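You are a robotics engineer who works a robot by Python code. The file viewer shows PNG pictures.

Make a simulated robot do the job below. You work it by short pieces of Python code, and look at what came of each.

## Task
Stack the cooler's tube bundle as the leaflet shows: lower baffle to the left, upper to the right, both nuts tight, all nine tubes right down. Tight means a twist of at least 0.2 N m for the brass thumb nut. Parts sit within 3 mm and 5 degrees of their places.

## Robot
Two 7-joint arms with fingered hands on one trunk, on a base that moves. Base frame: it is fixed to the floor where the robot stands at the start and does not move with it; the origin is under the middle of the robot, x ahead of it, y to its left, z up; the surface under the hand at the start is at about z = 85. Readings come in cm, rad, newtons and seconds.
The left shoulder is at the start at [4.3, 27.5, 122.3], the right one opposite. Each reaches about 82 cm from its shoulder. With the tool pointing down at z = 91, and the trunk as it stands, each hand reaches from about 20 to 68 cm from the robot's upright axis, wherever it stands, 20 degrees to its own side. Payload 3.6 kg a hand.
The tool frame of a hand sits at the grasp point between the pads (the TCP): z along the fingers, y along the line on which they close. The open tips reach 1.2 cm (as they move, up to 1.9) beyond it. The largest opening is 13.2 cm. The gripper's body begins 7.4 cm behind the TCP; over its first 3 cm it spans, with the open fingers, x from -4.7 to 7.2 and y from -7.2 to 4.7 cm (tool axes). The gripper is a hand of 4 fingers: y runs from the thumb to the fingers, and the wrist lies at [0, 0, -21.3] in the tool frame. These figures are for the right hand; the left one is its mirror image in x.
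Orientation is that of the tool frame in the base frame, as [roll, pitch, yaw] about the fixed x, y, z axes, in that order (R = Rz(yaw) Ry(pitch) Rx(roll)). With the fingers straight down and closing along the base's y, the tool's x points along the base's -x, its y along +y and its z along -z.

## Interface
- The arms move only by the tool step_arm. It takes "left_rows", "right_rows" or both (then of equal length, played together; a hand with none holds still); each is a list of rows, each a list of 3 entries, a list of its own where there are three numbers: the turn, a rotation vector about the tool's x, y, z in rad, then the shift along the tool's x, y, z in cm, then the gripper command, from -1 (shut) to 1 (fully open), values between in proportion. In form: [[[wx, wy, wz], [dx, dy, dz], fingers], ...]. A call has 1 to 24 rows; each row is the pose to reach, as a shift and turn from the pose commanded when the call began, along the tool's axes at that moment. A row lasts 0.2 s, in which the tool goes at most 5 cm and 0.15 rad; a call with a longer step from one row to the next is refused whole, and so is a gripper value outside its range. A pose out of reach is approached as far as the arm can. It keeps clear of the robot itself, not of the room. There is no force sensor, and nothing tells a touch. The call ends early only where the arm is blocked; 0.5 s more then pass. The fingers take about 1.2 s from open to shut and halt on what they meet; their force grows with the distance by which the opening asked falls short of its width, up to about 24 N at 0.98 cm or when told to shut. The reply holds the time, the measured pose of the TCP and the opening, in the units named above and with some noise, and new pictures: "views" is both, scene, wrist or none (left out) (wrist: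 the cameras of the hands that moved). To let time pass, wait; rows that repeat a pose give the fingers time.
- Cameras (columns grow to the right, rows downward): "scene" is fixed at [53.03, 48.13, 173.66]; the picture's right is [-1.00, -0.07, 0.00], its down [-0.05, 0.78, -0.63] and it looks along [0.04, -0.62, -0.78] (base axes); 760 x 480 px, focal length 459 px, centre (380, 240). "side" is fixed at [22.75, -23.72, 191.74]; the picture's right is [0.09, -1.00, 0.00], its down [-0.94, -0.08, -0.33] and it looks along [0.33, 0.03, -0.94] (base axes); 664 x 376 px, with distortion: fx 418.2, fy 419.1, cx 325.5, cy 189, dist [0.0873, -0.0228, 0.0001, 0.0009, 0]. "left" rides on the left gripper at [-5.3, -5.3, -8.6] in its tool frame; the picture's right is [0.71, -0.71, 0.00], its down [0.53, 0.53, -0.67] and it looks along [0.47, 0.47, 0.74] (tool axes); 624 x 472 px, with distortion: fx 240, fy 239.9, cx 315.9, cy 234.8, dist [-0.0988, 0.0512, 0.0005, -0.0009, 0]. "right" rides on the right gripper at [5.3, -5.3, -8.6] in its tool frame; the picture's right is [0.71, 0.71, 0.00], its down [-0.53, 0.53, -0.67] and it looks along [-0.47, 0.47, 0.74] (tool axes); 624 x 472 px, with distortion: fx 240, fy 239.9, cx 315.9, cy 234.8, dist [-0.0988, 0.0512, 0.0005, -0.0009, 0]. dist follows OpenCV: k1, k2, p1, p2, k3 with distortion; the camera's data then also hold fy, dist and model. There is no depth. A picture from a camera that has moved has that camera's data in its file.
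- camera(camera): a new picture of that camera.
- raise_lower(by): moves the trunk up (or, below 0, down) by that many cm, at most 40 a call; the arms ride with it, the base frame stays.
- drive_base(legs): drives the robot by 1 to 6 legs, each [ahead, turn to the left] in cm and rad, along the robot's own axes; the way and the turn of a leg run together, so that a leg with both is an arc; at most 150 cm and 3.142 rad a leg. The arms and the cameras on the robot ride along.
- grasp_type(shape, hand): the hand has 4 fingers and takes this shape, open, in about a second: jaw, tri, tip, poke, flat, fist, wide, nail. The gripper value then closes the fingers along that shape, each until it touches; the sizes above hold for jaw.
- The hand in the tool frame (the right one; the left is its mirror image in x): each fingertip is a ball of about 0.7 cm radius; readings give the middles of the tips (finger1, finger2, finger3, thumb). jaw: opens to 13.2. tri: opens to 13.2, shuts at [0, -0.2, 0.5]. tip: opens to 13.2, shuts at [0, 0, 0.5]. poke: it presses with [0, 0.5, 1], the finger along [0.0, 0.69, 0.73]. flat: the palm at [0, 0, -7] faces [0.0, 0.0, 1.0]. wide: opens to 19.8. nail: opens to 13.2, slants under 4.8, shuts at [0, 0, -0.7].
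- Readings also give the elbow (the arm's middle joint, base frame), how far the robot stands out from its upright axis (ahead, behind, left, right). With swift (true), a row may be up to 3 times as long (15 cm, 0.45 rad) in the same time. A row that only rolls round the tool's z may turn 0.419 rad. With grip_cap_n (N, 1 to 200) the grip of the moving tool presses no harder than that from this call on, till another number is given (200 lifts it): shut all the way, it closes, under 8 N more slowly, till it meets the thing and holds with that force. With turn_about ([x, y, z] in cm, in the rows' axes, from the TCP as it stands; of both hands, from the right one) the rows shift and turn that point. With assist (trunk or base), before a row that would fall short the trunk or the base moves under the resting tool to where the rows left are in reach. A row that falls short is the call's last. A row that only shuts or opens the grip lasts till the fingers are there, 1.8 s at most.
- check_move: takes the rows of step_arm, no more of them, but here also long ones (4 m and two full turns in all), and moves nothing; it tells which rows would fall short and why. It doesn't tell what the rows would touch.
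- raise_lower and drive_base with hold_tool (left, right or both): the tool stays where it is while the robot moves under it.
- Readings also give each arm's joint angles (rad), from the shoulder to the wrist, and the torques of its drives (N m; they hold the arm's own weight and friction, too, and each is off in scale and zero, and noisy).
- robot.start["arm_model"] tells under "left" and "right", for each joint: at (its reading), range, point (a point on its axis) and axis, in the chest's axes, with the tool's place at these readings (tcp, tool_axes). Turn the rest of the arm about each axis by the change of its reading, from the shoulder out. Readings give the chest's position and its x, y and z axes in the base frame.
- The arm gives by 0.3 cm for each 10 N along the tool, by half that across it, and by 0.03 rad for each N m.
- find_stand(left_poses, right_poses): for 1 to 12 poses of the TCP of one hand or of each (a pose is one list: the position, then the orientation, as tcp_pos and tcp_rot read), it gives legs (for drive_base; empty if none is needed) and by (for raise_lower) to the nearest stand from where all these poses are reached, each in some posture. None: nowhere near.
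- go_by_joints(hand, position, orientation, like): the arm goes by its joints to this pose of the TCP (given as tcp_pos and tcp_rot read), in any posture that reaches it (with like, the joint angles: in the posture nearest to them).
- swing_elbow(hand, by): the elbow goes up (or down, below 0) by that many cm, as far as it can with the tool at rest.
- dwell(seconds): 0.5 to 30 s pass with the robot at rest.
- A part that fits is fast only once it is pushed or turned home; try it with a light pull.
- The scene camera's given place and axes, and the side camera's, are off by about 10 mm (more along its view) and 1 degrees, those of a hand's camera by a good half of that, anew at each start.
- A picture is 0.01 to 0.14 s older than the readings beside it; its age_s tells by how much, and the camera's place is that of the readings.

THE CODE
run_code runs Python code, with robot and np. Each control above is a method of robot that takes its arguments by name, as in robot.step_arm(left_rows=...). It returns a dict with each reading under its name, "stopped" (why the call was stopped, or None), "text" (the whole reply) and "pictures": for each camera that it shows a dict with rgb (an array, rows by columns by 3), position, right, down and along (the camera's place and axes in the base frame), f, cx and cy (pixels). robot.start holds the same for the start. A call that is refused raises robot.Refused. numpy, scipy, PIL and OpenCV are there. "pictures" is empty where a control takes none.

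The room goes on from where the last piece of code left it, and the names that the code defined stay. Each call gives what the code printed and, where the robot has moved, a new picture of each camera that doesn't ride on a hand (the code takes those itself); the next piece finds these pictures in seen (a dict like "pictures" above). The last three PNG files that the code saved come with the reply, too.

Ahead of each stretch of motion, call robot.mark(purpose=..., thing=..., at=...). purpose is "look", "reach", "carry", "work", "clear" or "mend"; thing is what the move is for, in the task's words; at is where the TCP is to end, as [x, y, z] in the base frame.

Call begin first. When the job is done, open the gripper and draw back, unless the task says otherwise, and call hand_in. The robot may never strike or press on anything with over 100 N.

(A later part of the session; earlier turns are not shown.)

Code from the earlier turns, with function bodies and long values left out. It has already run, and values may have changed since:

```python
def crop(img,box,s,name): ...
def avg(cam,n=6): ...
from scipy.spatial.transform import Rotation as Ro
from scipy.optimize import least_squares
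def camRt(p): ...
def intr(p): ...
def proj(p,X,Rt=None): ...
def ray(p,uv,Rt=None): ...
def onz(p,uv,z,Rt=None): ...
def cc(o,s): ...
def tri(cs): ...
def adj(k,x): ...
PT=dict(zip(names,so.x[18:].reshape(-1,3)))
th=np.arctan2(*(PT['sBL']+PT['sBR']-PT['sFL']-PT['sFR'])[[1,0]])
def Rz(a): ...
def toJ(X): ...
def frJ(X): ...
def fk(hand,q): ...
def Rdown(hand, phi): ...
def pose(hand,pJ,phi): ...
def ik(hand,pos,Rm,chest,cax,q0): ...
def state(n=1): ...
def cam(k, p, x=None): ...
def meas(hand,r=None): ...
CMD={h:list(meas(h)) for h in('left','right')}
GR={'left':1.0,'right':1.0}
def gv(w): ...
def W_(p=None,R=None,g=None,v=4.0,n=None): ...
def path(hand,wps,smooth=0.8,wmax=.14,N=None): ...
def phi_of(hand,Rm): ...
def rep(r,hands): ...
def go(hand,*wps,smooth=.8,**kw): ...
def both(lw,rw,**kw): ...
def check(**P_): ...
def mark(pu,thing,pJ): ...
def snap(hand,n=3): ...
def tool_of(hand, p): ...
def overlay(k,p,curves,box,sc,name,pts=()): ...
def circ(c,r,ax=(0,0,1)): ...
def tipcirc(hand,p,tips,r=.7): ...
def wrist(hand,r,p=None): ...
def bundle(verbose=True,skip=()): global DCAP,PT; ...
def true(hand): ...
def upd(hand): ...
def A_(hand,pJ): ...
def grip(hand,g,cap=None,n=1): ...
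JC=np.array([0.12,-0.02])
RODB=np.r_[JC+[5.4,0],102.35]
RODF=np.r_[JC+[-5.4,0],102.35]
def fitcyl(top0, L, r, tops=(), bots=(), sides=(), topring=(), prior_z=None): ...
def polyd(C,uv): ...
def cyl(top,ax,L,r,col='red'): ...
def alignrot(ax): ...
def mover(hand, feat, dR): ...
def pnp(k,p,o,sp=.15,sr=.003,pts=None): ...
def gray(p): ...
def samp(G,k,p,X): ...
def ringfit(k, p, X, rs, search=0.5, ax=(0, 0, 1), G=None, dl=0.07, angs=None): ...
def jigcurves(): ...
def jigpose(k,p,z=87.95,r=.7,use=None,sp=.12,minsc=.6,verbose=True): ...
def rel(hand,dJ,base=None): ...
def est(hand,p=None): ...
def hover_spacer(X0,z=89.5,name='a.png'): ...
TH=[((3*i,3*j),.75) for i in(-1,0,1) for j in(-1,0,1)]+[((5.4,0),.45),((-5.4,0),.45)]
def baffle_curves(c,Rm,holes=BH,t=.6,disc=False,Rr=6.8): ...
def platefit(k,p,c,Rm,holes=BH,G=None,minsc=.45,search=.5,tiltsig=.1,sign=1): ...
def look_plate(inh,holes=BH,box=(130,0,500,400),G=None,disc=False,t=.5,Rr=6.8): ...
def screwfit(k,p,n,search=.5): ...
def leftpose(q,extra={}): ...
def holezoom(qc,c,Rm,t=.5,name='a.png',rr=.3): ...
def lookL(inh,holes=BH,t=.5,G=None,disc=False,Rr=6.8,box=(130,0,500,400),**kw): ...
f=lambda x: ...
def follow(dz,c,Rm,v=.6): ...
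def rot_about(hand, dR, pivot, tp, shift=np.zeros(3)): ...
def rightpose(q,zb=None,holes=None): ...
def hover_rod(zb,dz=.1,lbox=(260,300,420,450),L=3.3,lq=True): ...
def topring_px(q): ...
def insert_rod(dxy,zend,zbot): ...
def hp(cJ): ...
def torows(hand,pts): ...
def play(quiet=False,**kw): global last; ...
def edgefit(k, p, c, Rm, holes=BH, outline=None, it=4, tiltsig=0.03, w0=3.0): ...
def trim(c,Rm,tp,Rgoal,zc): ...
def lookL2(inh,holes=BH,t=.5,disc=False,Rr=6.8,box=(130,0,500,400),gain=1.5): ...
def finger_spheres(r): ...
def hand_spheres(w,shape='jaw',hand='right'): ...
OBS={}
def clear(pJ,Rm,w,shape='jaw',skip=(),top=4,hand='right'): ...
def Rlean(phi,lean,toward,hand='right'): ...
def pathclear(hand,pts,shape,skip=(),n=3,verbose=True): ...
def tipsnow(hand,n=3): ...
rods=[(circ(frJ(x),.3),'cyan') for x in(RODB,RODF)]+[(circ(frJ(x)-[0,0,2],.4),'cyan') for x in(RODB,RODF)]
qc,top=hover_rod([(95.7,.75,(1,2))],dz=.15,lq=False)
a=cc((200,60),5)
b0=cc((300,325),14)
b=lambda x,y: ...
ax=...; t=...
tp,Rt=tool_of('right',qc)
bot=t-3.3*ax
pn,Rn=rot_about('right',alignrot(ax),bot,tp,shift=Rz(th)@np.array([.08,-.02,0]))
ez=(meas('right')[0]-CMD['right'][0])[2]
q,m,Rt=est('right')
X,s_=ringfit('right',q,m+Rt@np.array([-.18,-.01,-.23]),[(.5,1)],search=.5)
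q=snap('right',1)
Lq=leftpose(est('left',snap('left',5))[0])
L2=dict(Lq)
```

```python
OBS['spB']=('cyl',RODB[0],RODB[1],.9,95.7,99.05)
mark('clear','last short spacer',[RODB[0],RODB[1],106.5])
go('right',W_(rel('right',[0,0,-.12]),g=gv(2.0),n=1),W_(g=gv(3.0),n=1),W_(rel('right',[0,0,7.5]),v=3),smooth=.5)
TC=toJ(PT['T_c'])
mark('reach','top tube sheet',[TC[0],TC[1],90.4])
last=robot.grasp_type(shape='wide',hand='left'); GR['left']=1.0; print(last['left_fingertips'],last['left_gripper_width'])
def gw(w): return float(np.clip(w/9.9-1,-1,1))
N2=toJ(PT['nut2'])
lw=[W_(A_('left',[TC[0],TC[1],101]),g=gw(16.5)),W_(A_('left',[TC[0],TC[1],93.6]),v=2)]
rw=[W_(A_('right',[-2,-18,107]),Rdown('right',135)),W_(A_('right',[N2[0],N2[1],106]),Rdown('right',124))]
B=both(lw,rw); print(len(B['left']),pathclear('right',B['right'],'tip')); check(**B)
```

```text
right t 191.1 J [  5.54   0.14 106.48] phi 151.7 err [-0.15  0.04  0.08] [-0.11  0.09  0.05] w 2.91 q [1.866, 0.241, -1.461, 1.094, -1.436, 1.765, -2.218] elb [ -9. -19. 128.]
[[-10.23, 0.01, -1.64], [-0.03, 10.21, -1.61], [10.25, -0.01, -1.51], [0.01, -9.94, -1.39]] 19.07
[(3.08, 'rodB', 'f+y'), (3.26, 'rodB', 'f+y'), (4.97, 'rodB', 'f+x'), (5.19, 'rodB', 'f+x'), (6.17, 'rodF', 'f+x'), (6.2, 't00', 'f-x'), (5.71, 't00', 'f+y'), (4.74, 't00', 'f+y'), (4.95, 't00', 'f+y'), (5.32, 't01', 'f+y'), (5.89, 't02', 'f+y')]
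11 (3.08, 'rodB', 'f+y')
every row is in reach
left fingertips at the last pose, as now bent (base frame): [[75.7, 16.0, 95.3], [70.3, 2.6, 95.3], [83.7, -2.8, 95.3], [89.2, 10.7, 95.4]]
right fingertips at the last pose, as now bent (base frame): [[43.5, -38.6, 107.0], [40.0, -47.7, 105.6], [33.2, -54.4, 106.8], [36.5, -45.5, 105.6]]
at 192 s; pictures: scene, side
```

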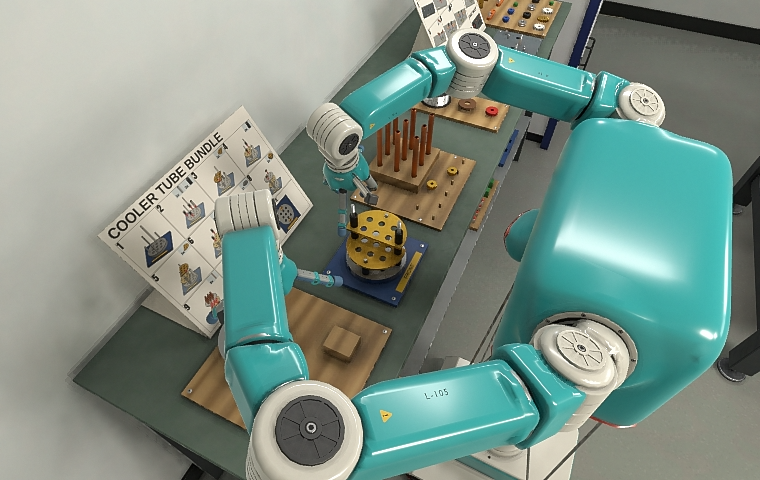

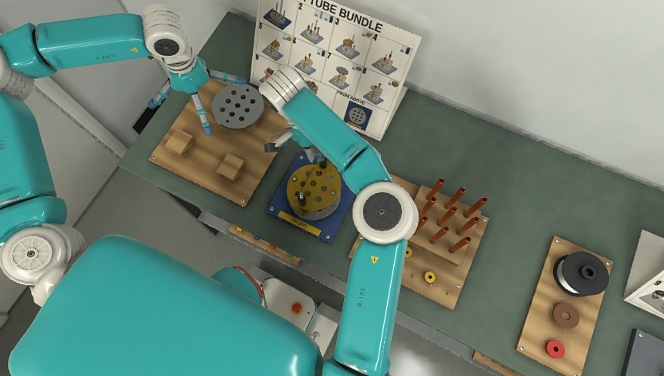

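```python
play(**B)
print(last['left_fingertips'])
print(TH)
q,m,Rt=est('left',snap('left',5))
c,Rm=edgefit('left',q,PT['T_c'],Rz(th),holes=TH)
q2=dict(q); q2['rgb']=np.clip(q['rgb']*1.3,0,255).astype(np.uint8)
overlay('left',q2,baffle_curves(c,Rm,holes=TH,t=1.2,disc=True,Rr=6.8)+tipcirc('left',q,last['left_fingertips']),(100,0,530,400),3,'a.png')
print('hand',toJ(m))
```

```text
left t 194.7 J [12.77 30.03 93.73] phi 90.1 err [-0.01  0.15  0.13] [ 0.02 -0.11  0.13] w 16.55 q [1.445, 0.918, -1.506, 1.297, -1.44, 1.333, 1.442] elb [-11.  45. 122.]
right t 194.7 J [ -5.79 -34.96 105.92] phi 124.3 err [ 0.02  0.03 -0.16] [0.29 0.27 0.29] w 2.96 q [1.466, 1.585, -1.285, 2.108, -1.307, 1.51, -2.121] elb [-27. -55. 129.]
[[-8.89, -0.02, -0.45], [0.04, 8.85, -0.59], [8.87, 0.0, -0.54], [0.03, -8.9, -0.59]]
[((-3, -3), 0.75), ((-3, 0), 0.75), ((-3, 3), 0.75), ((0, -3), 0.75), ((0, 0), 0.75), ((0, 3), 0.75), ((3, -3), 0.75), ((3, 0), 0.75), ((3, 3), 0.75), ((5.4, 0), 0.45), ((-5.4, 0), 0.45)]
edge plate [12.49 30.   90.32] rot [ 0.59 -0.13  0.12] n 281 / 288 med 0.31
hand [12.52 30.03 93.66]
at 195 s; pictures: scene, side, a.png
```

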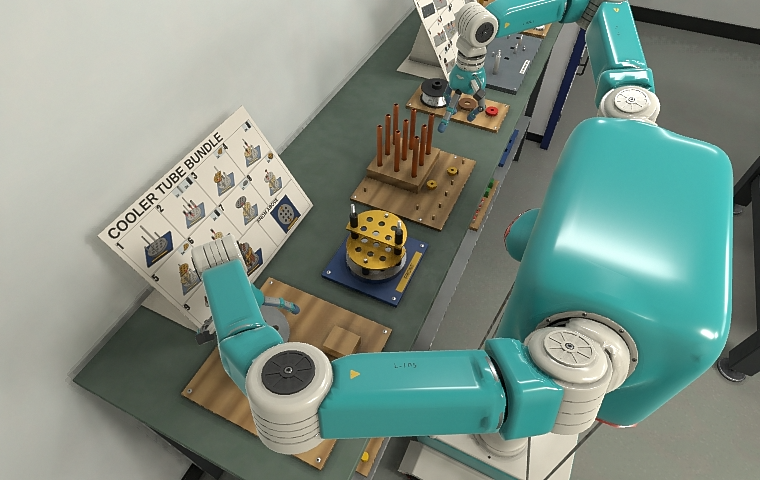

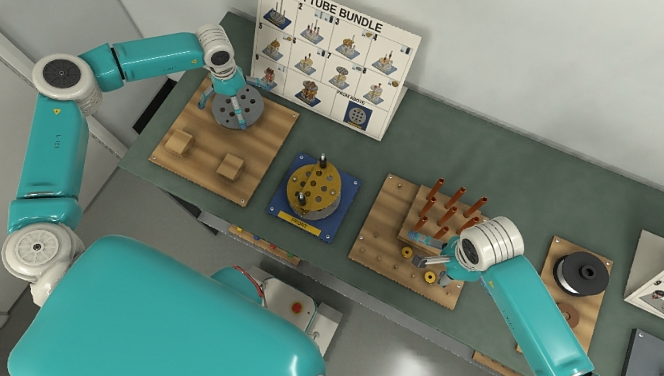

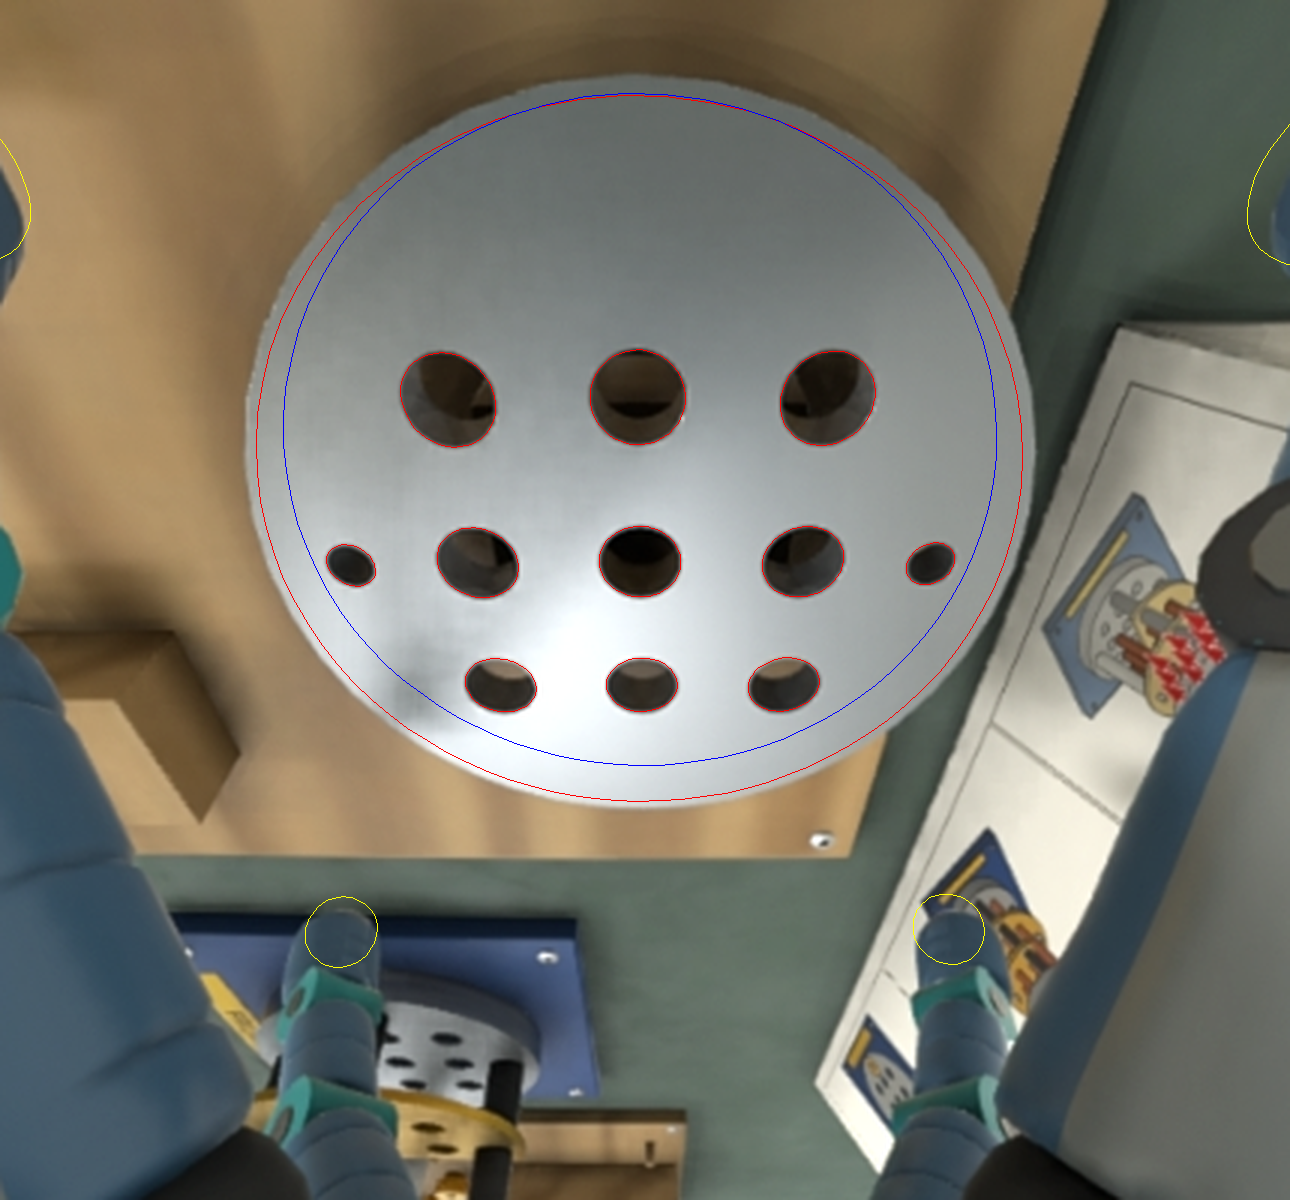

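```python
d=toJ(c)+[0,0,-.2]-toJ(m); print(d)
go('left',W_(rel('left',d),g=gw(15.4),v=1.3),W_(g=gw(14.2),n=1.5),W_(g=gw(13.15),n=2),smooth=.5)
print(last['left_fingertips'],last['left_joint torques'])
q,m,Rt=est('left',snap('left',5))
c,Rm=edgefit('left',q,c,Rz(th),holes=TH)
print('hand',toJ(m),'in hand',Rt.T@(c-m))
q2=dict(q); q2['rgb']=np.clip(q['rgb']*1.3,0,255).astype(np.uint8)
overlay('left',q2,baffle_curves(c,Rm,holes=TH,t=1.2,disc=True,Rr=7.0)+tipcirc('left',q,last['left_fingertips']),(60,0,570,400),2.6,'a.png')
```

```text
[-0.03 -0.03 -3.54]
left t 197.6 J [12.72 29.91 90.24] phi 90.0 err [-0.03  0.06  0.18] [-0.06 -0.19  0.01] w 13.16 q [1.395, 0.887, -1.52, 1.272, -1.47, 1.278, 1.438] elb [-11.  45. 120.]
[[-7.57, 0.01, 0.37], [-0.01, 7.43, 0.4], [7.34, -0.01, 0.4], [0.03, -7.58, 0.23]] [14.52, 3.56, 6.99, -0.53, 0.05, -0.23, -0.07]
edge plate [12.57 29.97 90.26] rot [ 0.5  -0.1   0.04] n 281 / 288 med 0.31
hand [12.5  29.96 90.22] in hand [ 0.05 -0.06 -0.05]
at 198 s; pictures: scene, side, a.png
```

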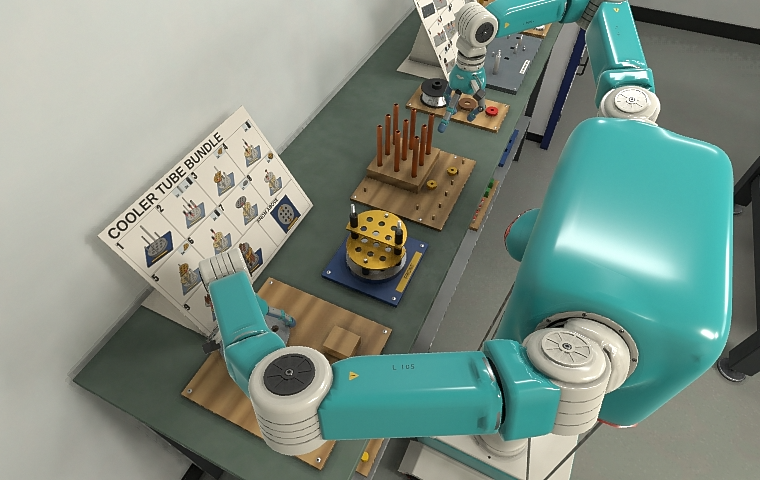

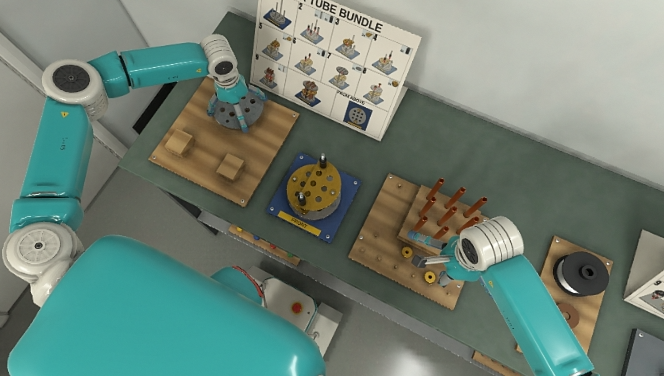

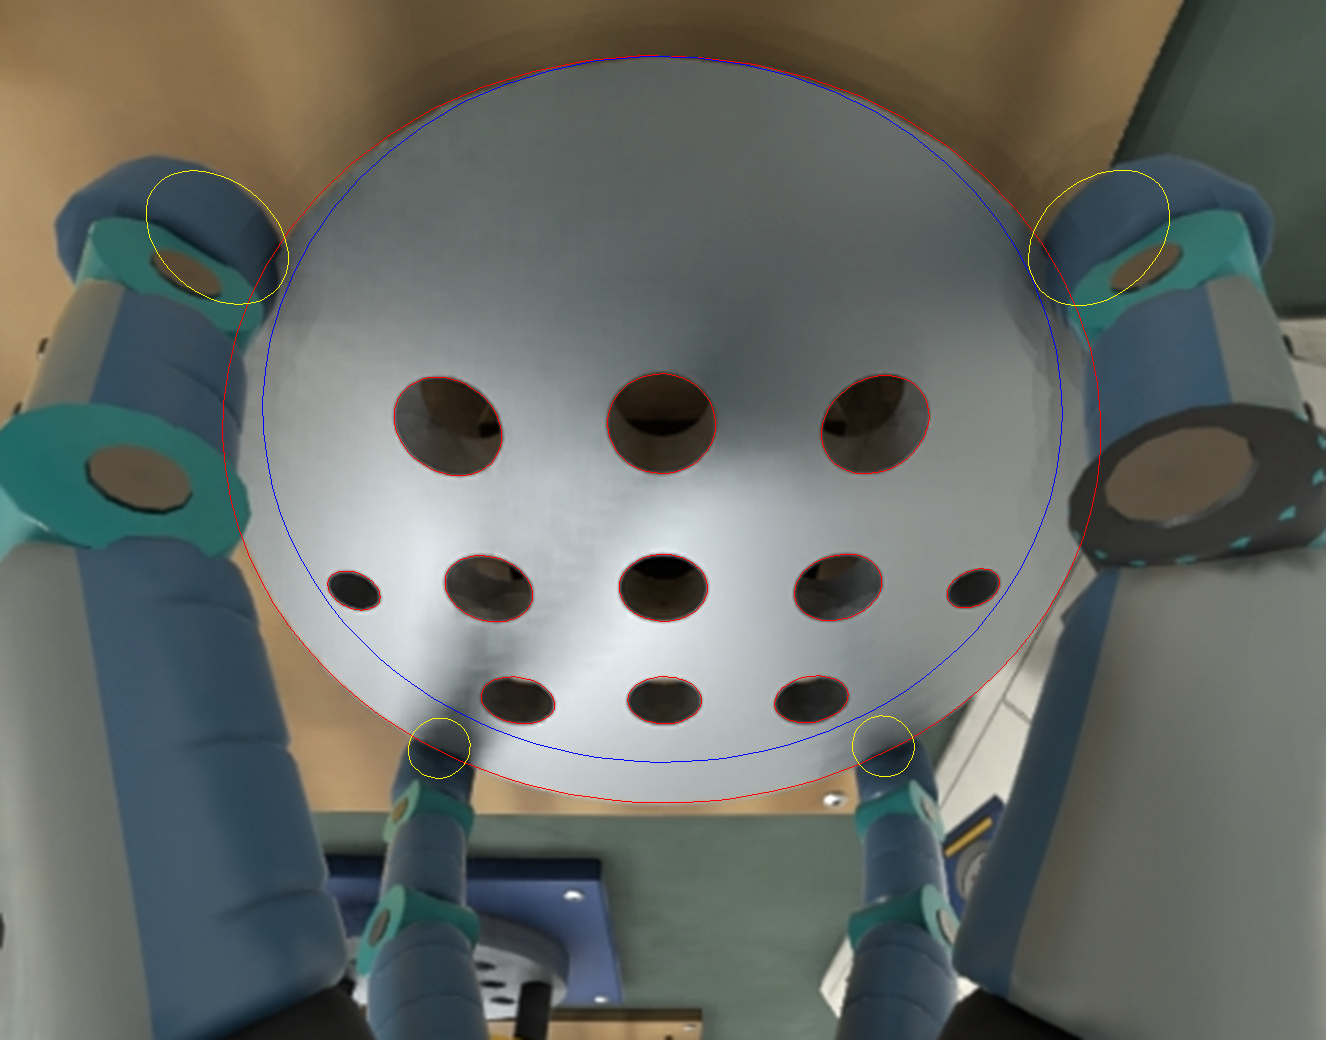

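```python
mark('carry','top tube sheet onto the rods',[JC[0],JC[1],100.2])
inh0=(Rt.T@(c-m),Rt.T@Rm)
go('left',W_(g=gw(12.75),n=2),W_(rel('left',[0,0,1.5]),v=.6),smooth=.4)
print(last['left_fingertips'],last['left_joint torques'])
q,m,Rt=est('left',snap('left',5))
c,Rm=edgefit('left',q,m+Rt@inh0[0],Rt@inh0[1],holes=TH)
print('hand',toJ(m),'in hand',Rt.T@(c-m))
q2=dict(q); q2['rgb']=np.clip(q['rgb']*1.3,0,255).astype(np.uint8)
overlay('left',q2,baffle_curves(c,Rm,holes=TH,t=1.2,disc=True,Rr=7.0)+tipcirc('left',q,last['left_fingertips']),(60,0,570,400),2.6,'a.png')
```

```text
left t 199.5 J [12.75 29.92 91.9 ] phi 90.1 err [0.   0.07 0.34] [-0.06 -0.19  0.13] w 12.3 q [1.415, 0.902, -1.511, 1.286, -1.459, 1.304, 1.44] elb [-11.  45. 121.]
[[-6.8, 0.04, 0.7], [0.01, 6.72, 0.65], [6.66, 0.03, 0.69], [-0.01, -6.9, 0.62]] [15.23, 4.0, 7.79, -0.79, 0.08, -0.11, -0.07]
edge plate [12.65 29.88 91.54] rot [-4.3   0.09  0.07] n 31 / 288 med 0.35
hand [12.53 30.02 91.75] in hand [0.18 0.01 0.21]
at 199 s; pictures: scene, side, a.png
```

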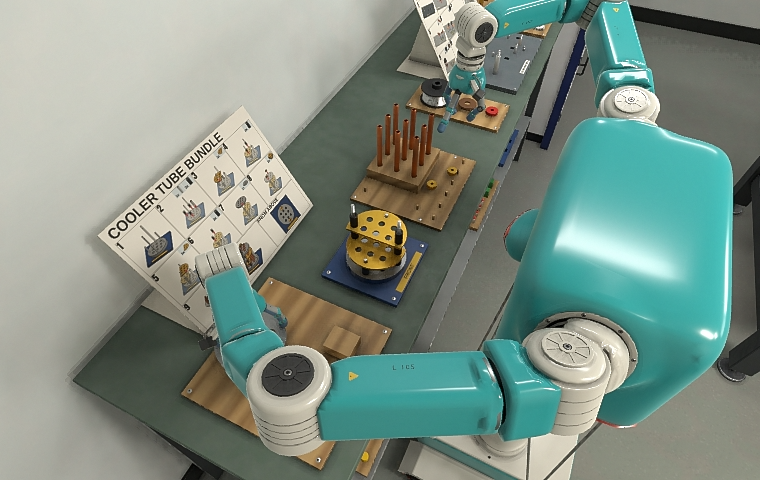

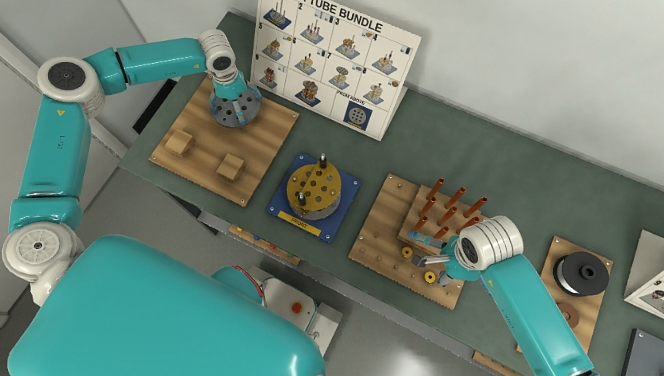

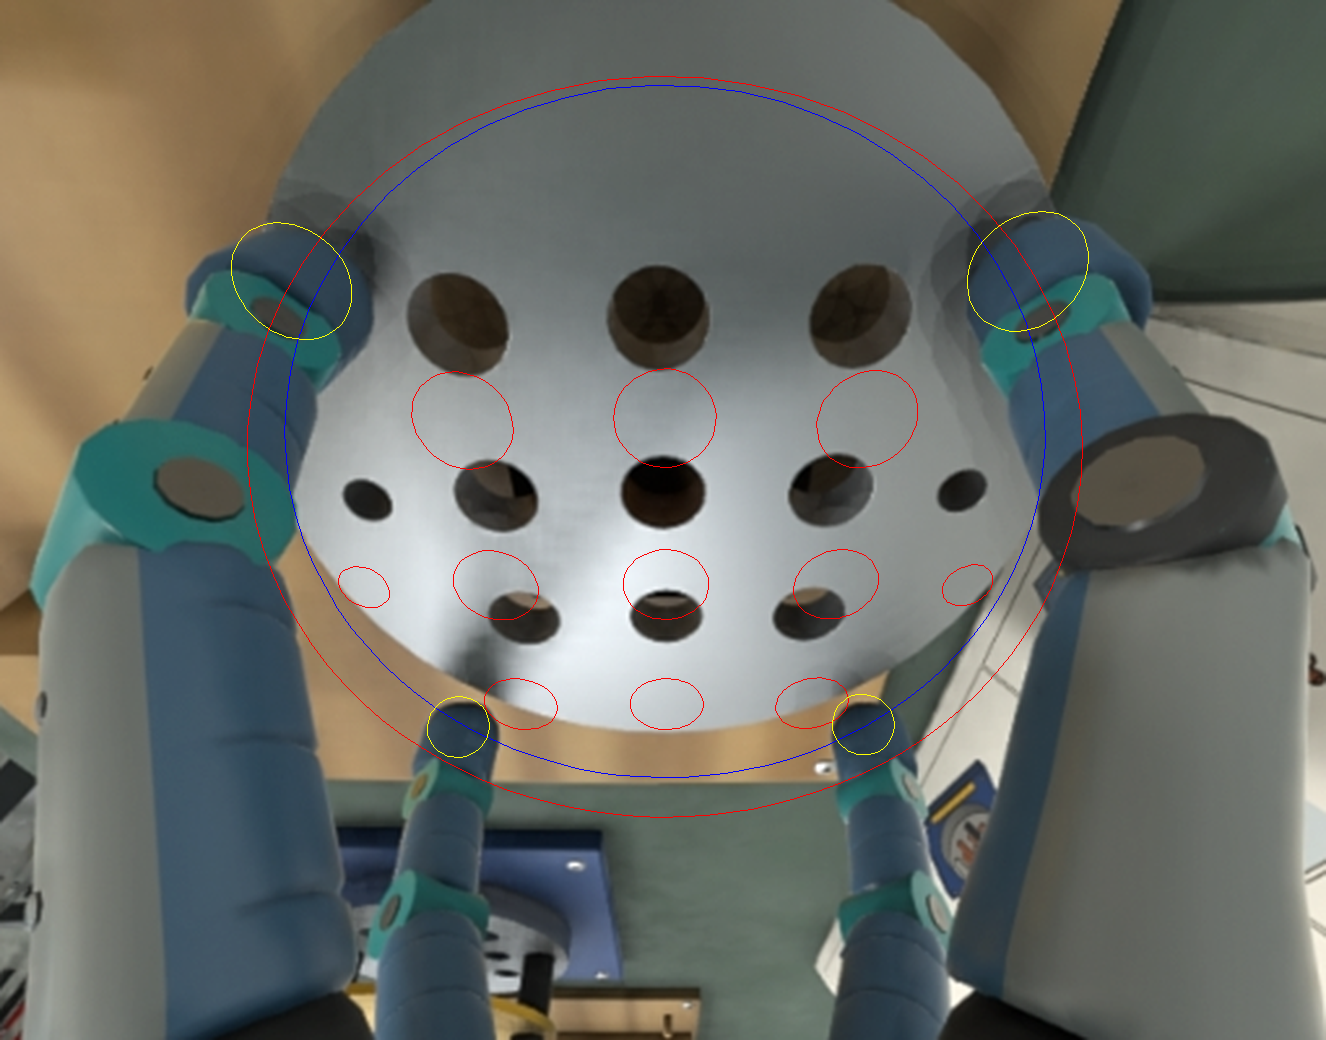

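```python
c,Rm=edgefit('left',q,frJ([12.55,29.98,90.3]),Rz(th),holes=TH,w0=6,it=5)
print('hand',toJ(m),'in hand',Rt.T@(c-m))
overlay('left',q2,baffle_curves(c,Rm,holes=TH,t=1.2,disc=True,Rr=7.0)+tipcirc('left',q,last['left_fingertips']),(60,0,570,400),2.6,'a.png')
a=cc((60,0),2.6); tp,Rt=tool_of('left',q)
def inplane(uv,n,off):
    o,v=ray(q,uv,cam('left',q)); o=Rt.T@(o-tp); v=Rt.T@v[0]; s=(off-o[n])/v[n]; return (o+s*v).round(2)
for nm,pts in (('gripping',[(186,272),(140,477),(1147,267),(1180,470)]),('now',[(276,317),(200,488),(1043,320),(1138,482)])):
    print(nm,[inplane(a(*pts[0]),1,-.8),inplane(a(*pts[1]),1,-.9),inplane(a(*pts[2]),0,-.8),inplane(a(*pts[3]),0,-.9)])
S=avg('scene',4); crop(S['rgb'],(190,260,330,380),8,'b.png'); D=avg('side',4); crop(D['rgb'],(185,40,285,140),10,'c.png')
```

```text
edge plate [12.53 29.91 90.47] rot [-4.16 -1.3   1.17] n 40 / 288 med 0.21
hand [12.53 30.02 91.75] in hand [0.07 0.07 1.29]
gripping [array([-6.98, -0.8 , -1.88]), array([-5.88, -0.9 , -4.47]), array([-0.8 , -7.1 , -2.18]), array([-0.9 , -6.01, -4.58])]
now [array([-6.28, -0.8 , -1.57]), array([-5.58, -0.9 , -4.27]), array([-0.8 , -6.31, -1.84]), array([-0.9 , -5.8 , -4.48])]
at 199 s; pictures: a.png, b.png, c.png
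```

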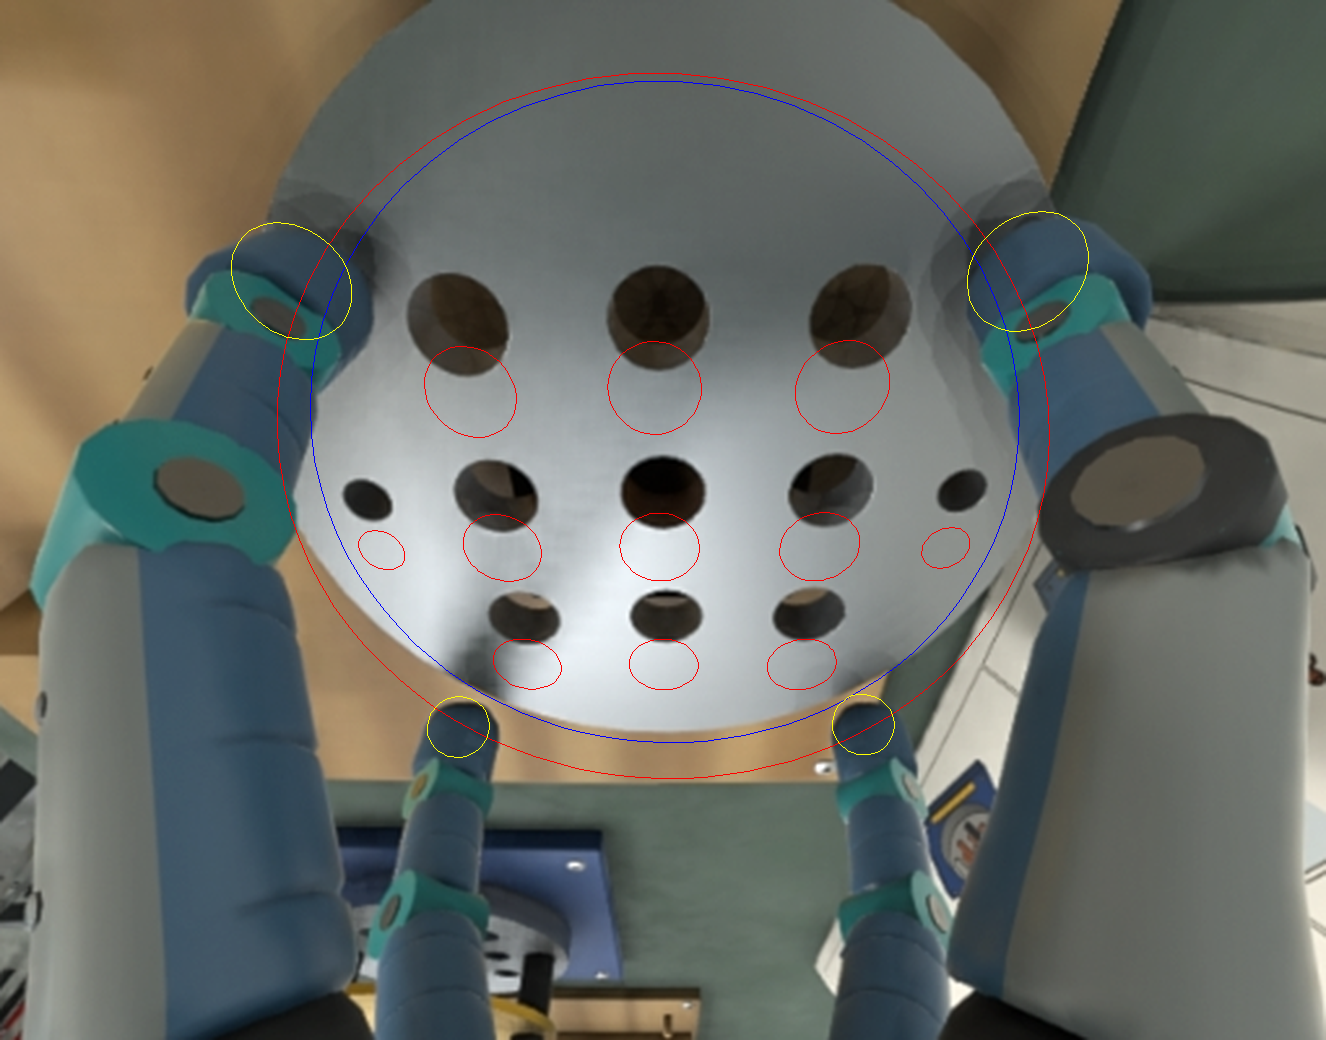

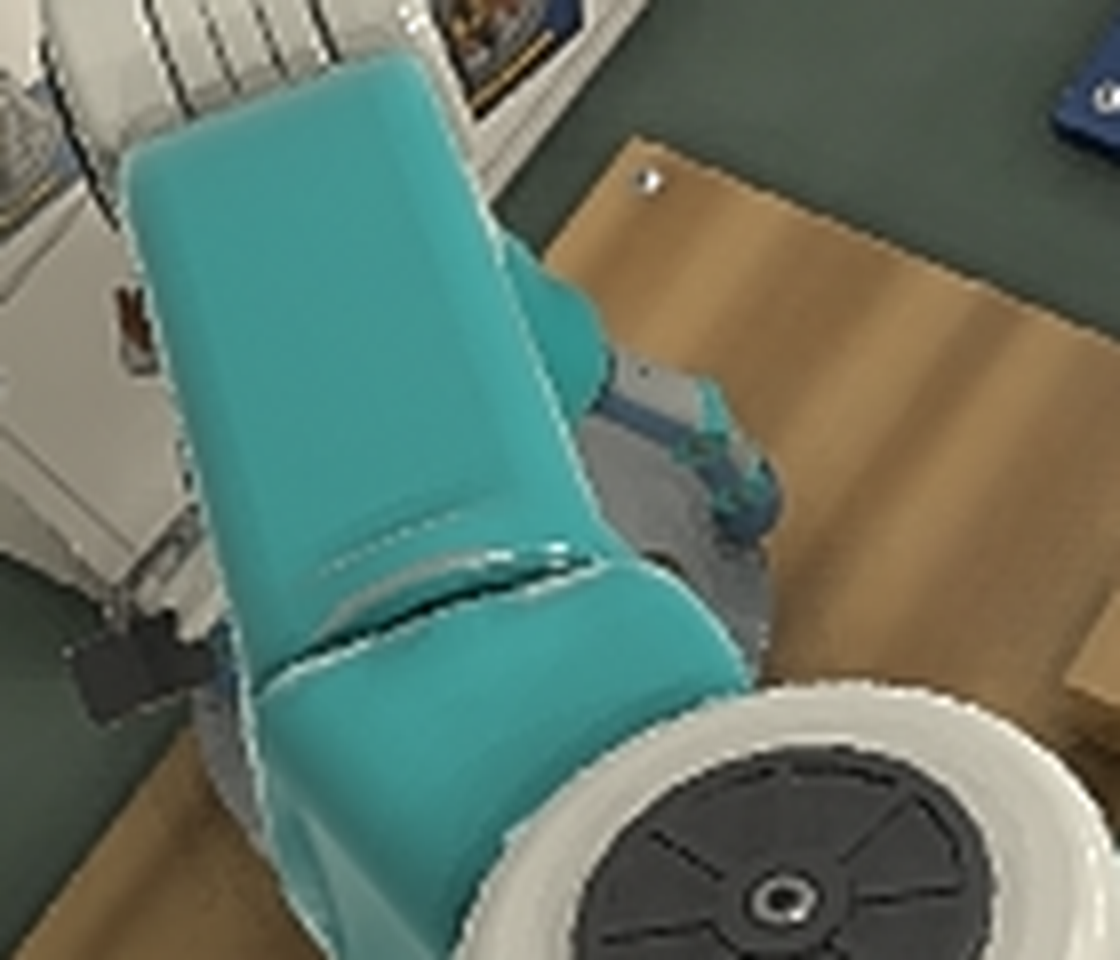

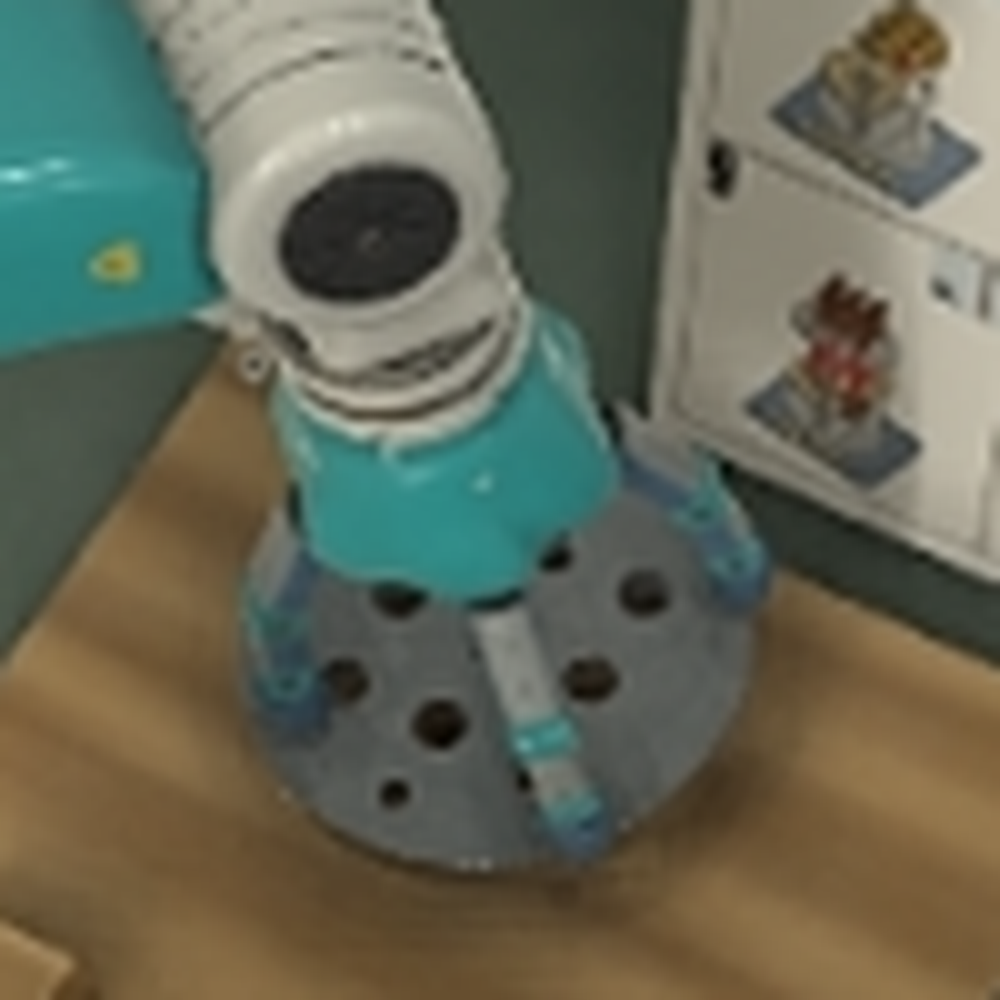

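```python
hs={(-3,3):(457,324),(0,3):(658,317),(3,3):(860,316),(-3,0):(496,496),(0,0):(663,492),(3,0):(831,490),(-3,-3):(524,618),(0,-3):(666,616),(3,-3):(809,614),(-5.4,0):(368,499),(5.4,0):(962,490)}
def f(x):
    Rm=Rz(th)@Ro.from_rotvec(x[3:]).as_matrix(); X=frJ(x[:3])+np.array([[u,v,0] for u,v in hs])@Rm.T
    return (proj(q,X,cam('left',q))-np.array([a(*p) for p in hs.values()])).ravel()
so=least_squares(f,[12.5,31,90.3,0,0,0]); print(so.x[:3],np.degrees(so.x[3:]),np.abs(so.fun).max())
c,Rm=edgefit('left',q,frJ(so.x[:3]),Rz(th)@Ro.from_rotvec(so.x[3:]).as_matrix(),holes=TH)
print('hand',toJ(m),'in hand',Rt.T@(c-m))
overlay('left',q2,baffle_curves(c,Rm,holes=TH,t=1.2,disc=True,Rr=7.0)+[(circ(c+Rm@[x,y,-1.2],r),'cyan') for (x,y),r in TH],(160,60,470,310),4.2,'a.png')
```

```text
[12.6  31.04 90.32] [-0.03 -0.12  1.03] 0.3105945182594496
edge plate [12.6  31.01 90.32] rot [0.44 0.13 0.94] n 283 / 288 med 0.3
hand [12.53 30.02 91.75] in hand [-0.65 -0.75  1.44]
at 199 s; pictures: a.png
```

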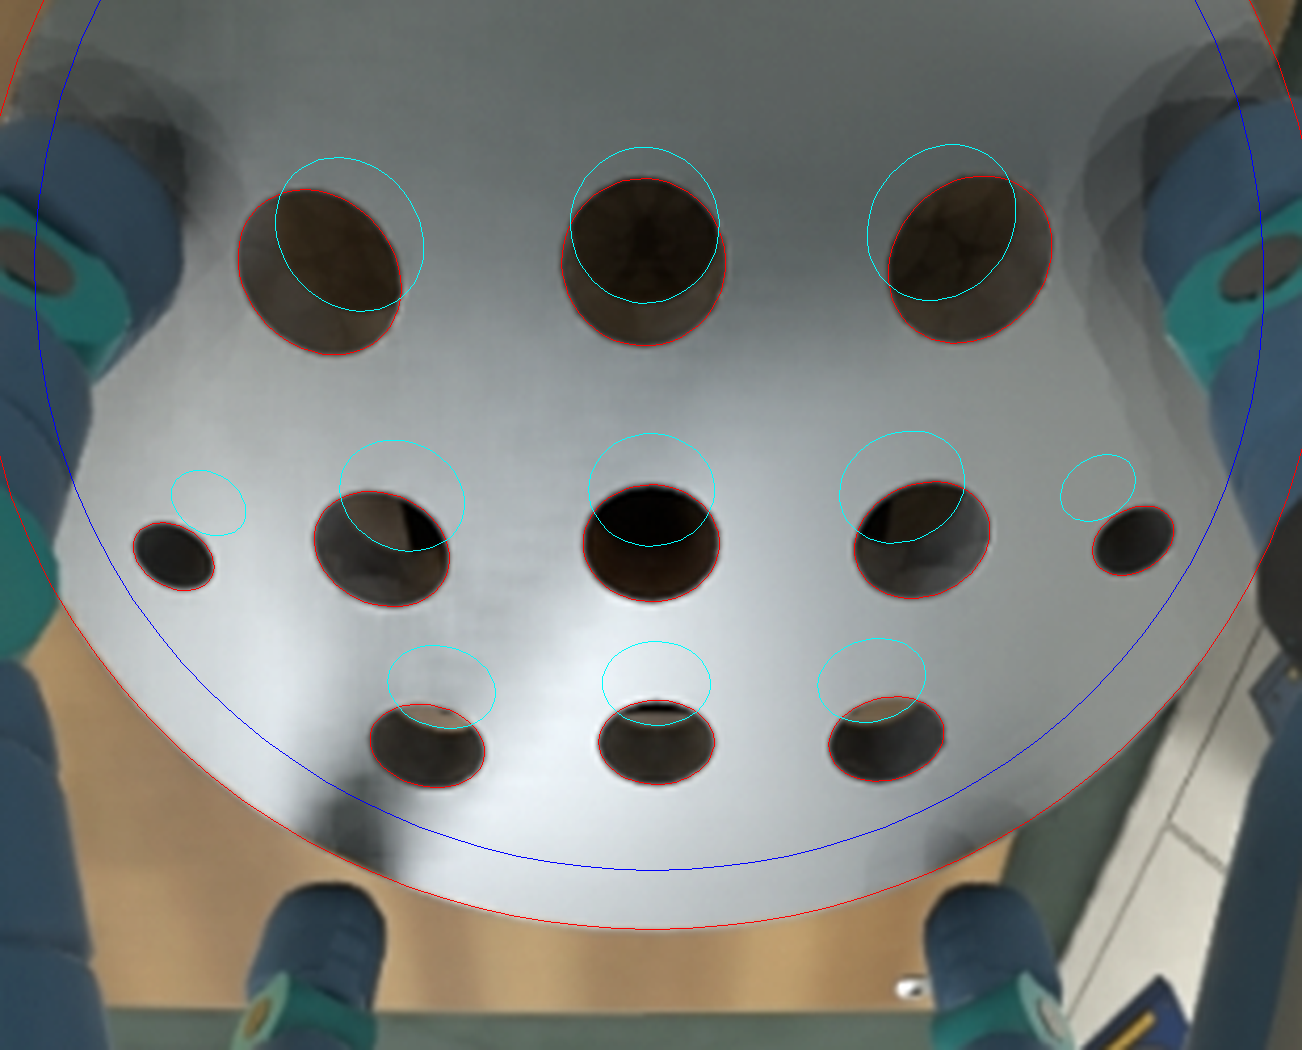

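```python
mark('mend','top tube sheet: grip it again',toJ(c)+[0,0,-.6])
d=toJ(c)+[0,0,-.6]-toJ(m); print(d)
go('left',W_(rel('left',[0,.1,.2]),g=gw(15.6),n=2),W_(rel('left',[d[0],d[1],0]),n=1.5),W_(rel('left',d),v=1.2),smooth=.4)
go('left',W_(g=gw(13.6),n=2),W_(g=gw(11.0),n=4),W_(n=2),smooth=.3)
print(last['left_fingertips'],last['left_joint torques'])
q,m,Rt=est('left',snap('left',5))
c,Rm=edgefit('left',q,c,Rm,holes=TH)
print('hand',toJ(m),'in hand',Rt.T@(c-m))
q2=dict(q); q2['rgb']=np.clip(q['rgb']*1.3,0,255).astype(np.uint8)
overlay('left',q2,baffle_curves(c,Rm,holes=TH,t=1.2,disc=True,Rr=7.0)+tipcirc('left',q,last['left_fingertips']),(60,0,570,400),2.6,'a.png')
```

```text
[ 0.07  0.99 -2.04]
left t 201.4 J [12.83 30.8  89.69] phi 90.0 err [ 0.01 -0.04  0.16] [ 0.02 -0.11  0.01] w 15.63 q [1.377, 0.894, -1.518, 1.257, -1.473, 1.271, 1.412] elb [-11.  44. 119.]
left t 204.6 J [12.7  30.87 89.83] phi 90.1 err [-0.12  0.03  0.3 ] [ 0.19 -0.35  0.07] w 13.14 q [1.381, 0.895, -1.52, 1.264, -1.477, 1.269, 1.421] elb [-11.  45. 120.]
[[-7.57, 0.02, 0.19], [0.03, 7.2, 0.41], [7.19, 0.05, 0.48], [0.07, -7.55, 0.28]] [14.35, 3.4, 6.15, 0.13, 0.28, 0.09, -0.03]
edge plate [12.57 31.06 90.29] rot [ 0.28 -0.09  0.91] n 285 / 288 med 0.32
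hand [12.52 30.96 89.69] in hand [-0.03 -0.12 -0.59]
at 205 s; pictures: scene, side, a.png
```

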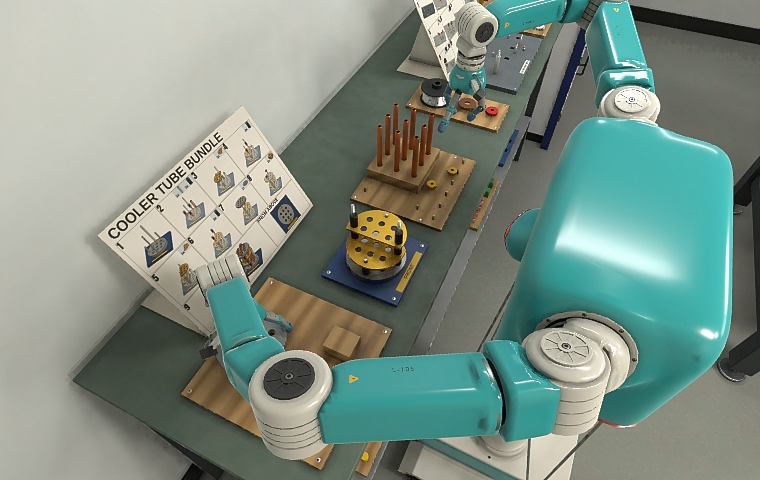

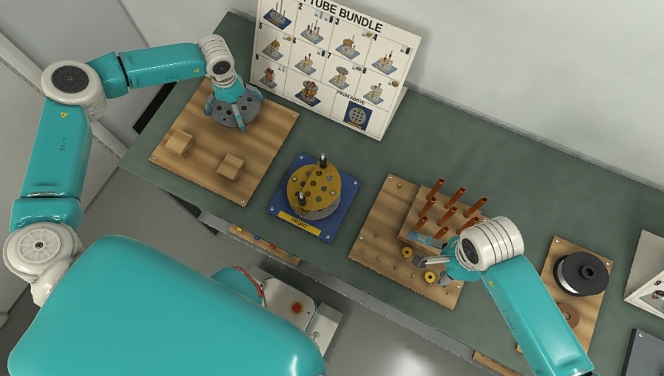

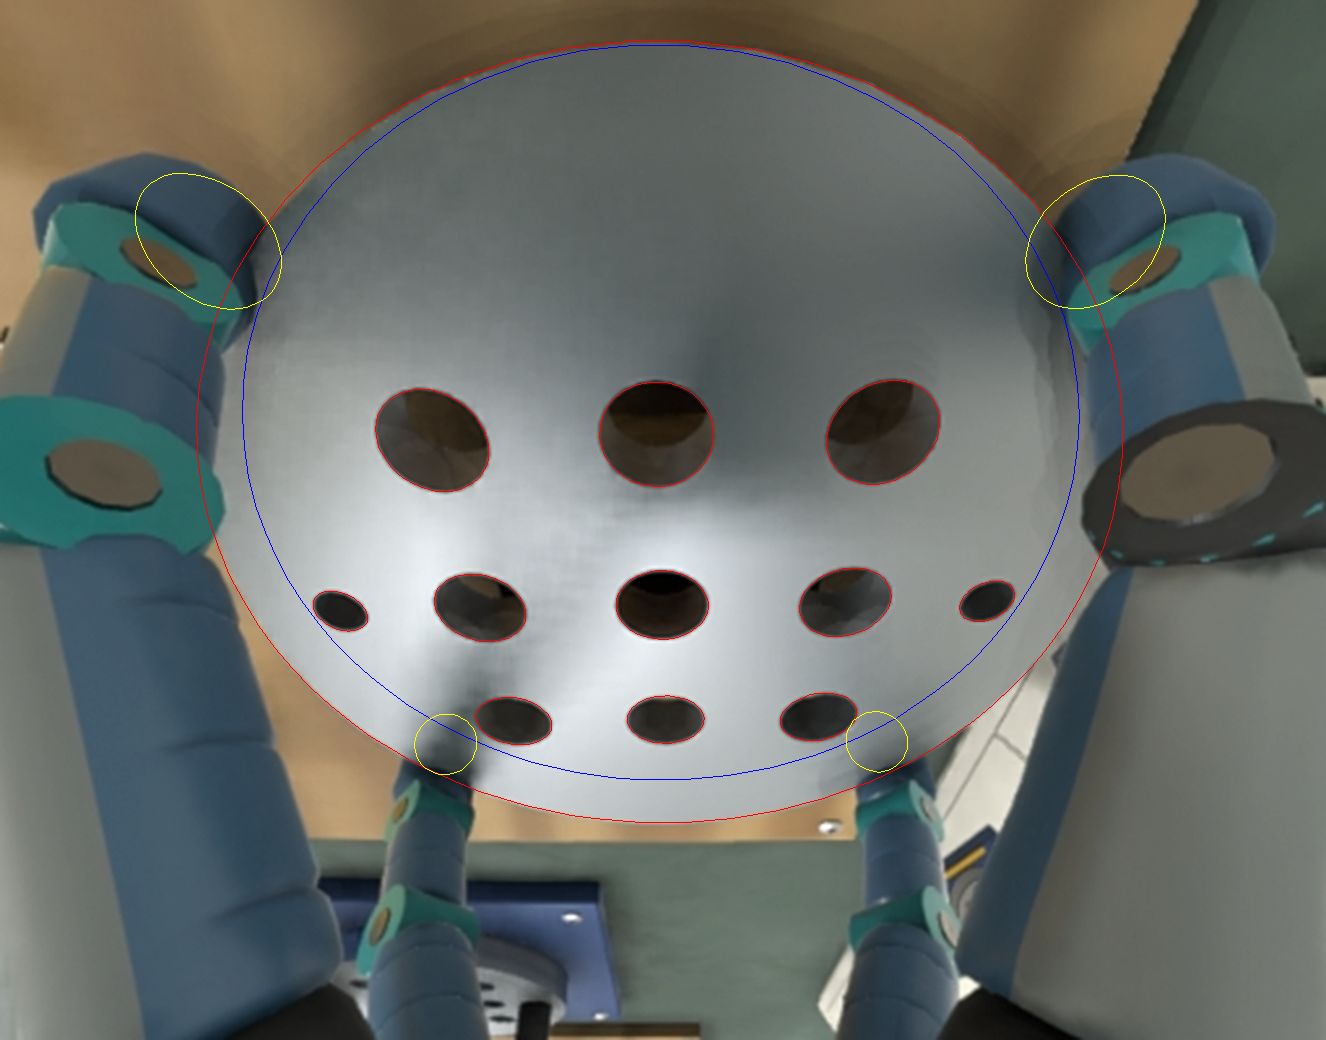

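```python
mark('carry','top tube sheet onto the rods',[JC[0],JC[1],99.6])
inh0=(Rt.T@(c-m),Rt.T@Rm)
go('left',W_(rel('left',[0,0,.8]),v=.3),smooth=.4)
print(last['left_fingertips'],last['left_joint torques'])
q,m,Rt=est('left',snap('left',5))
c,Rm=edgefit('left',q,m+Rt@inh0[0],Rt@inh0[1],holes=TH,w0=5,it=5)
print('hand',toJ(m),'in hand',Rt.T@(c-m),inh0[0])
q2=dict(q); q2['rgb']=np.clip(q['rgb']*1.3,0,255).astype(np.uint8)
overlay('left',q2,baffle_curves(c,Rm,holes=TH,t=1.2,disc=True,Rr=7.0)+tipcirc('left',q,last['left_fingertips']),(60,0,570,400),2.6,'a.png')
```

```text
left t 205.9 J [12.76 30.93 90.35] phi 89.9 err [-0.06  0.09  0.02] [-0.22 -0.35 -0.1 ] w 13.18 q [1.386, 0.902, -1.515, 1.267, -1.471, 1.278, 1.417] elb [-11.  45. 120.]
[[-7.6, -0.06, 0.35], [0.03, 7.2, 0.41], [7.03, -0.04, 0.5], [-0.01, -7.53, 0.44]] [19.93, 4.74, 11.03, -1.72, 0.0, -0.11, 0.04]
edge plate [12.58 31.12 90.52] rot [-3.44 -0.09  0.96] n 284 / 288 med 0.3
hand [12.52 30.97 90.33] in hand [-0.06 -0.15 -0.19] [-0.03 -0.12 -0.59]
at 206 s; pictures: scene, side, a.png
```

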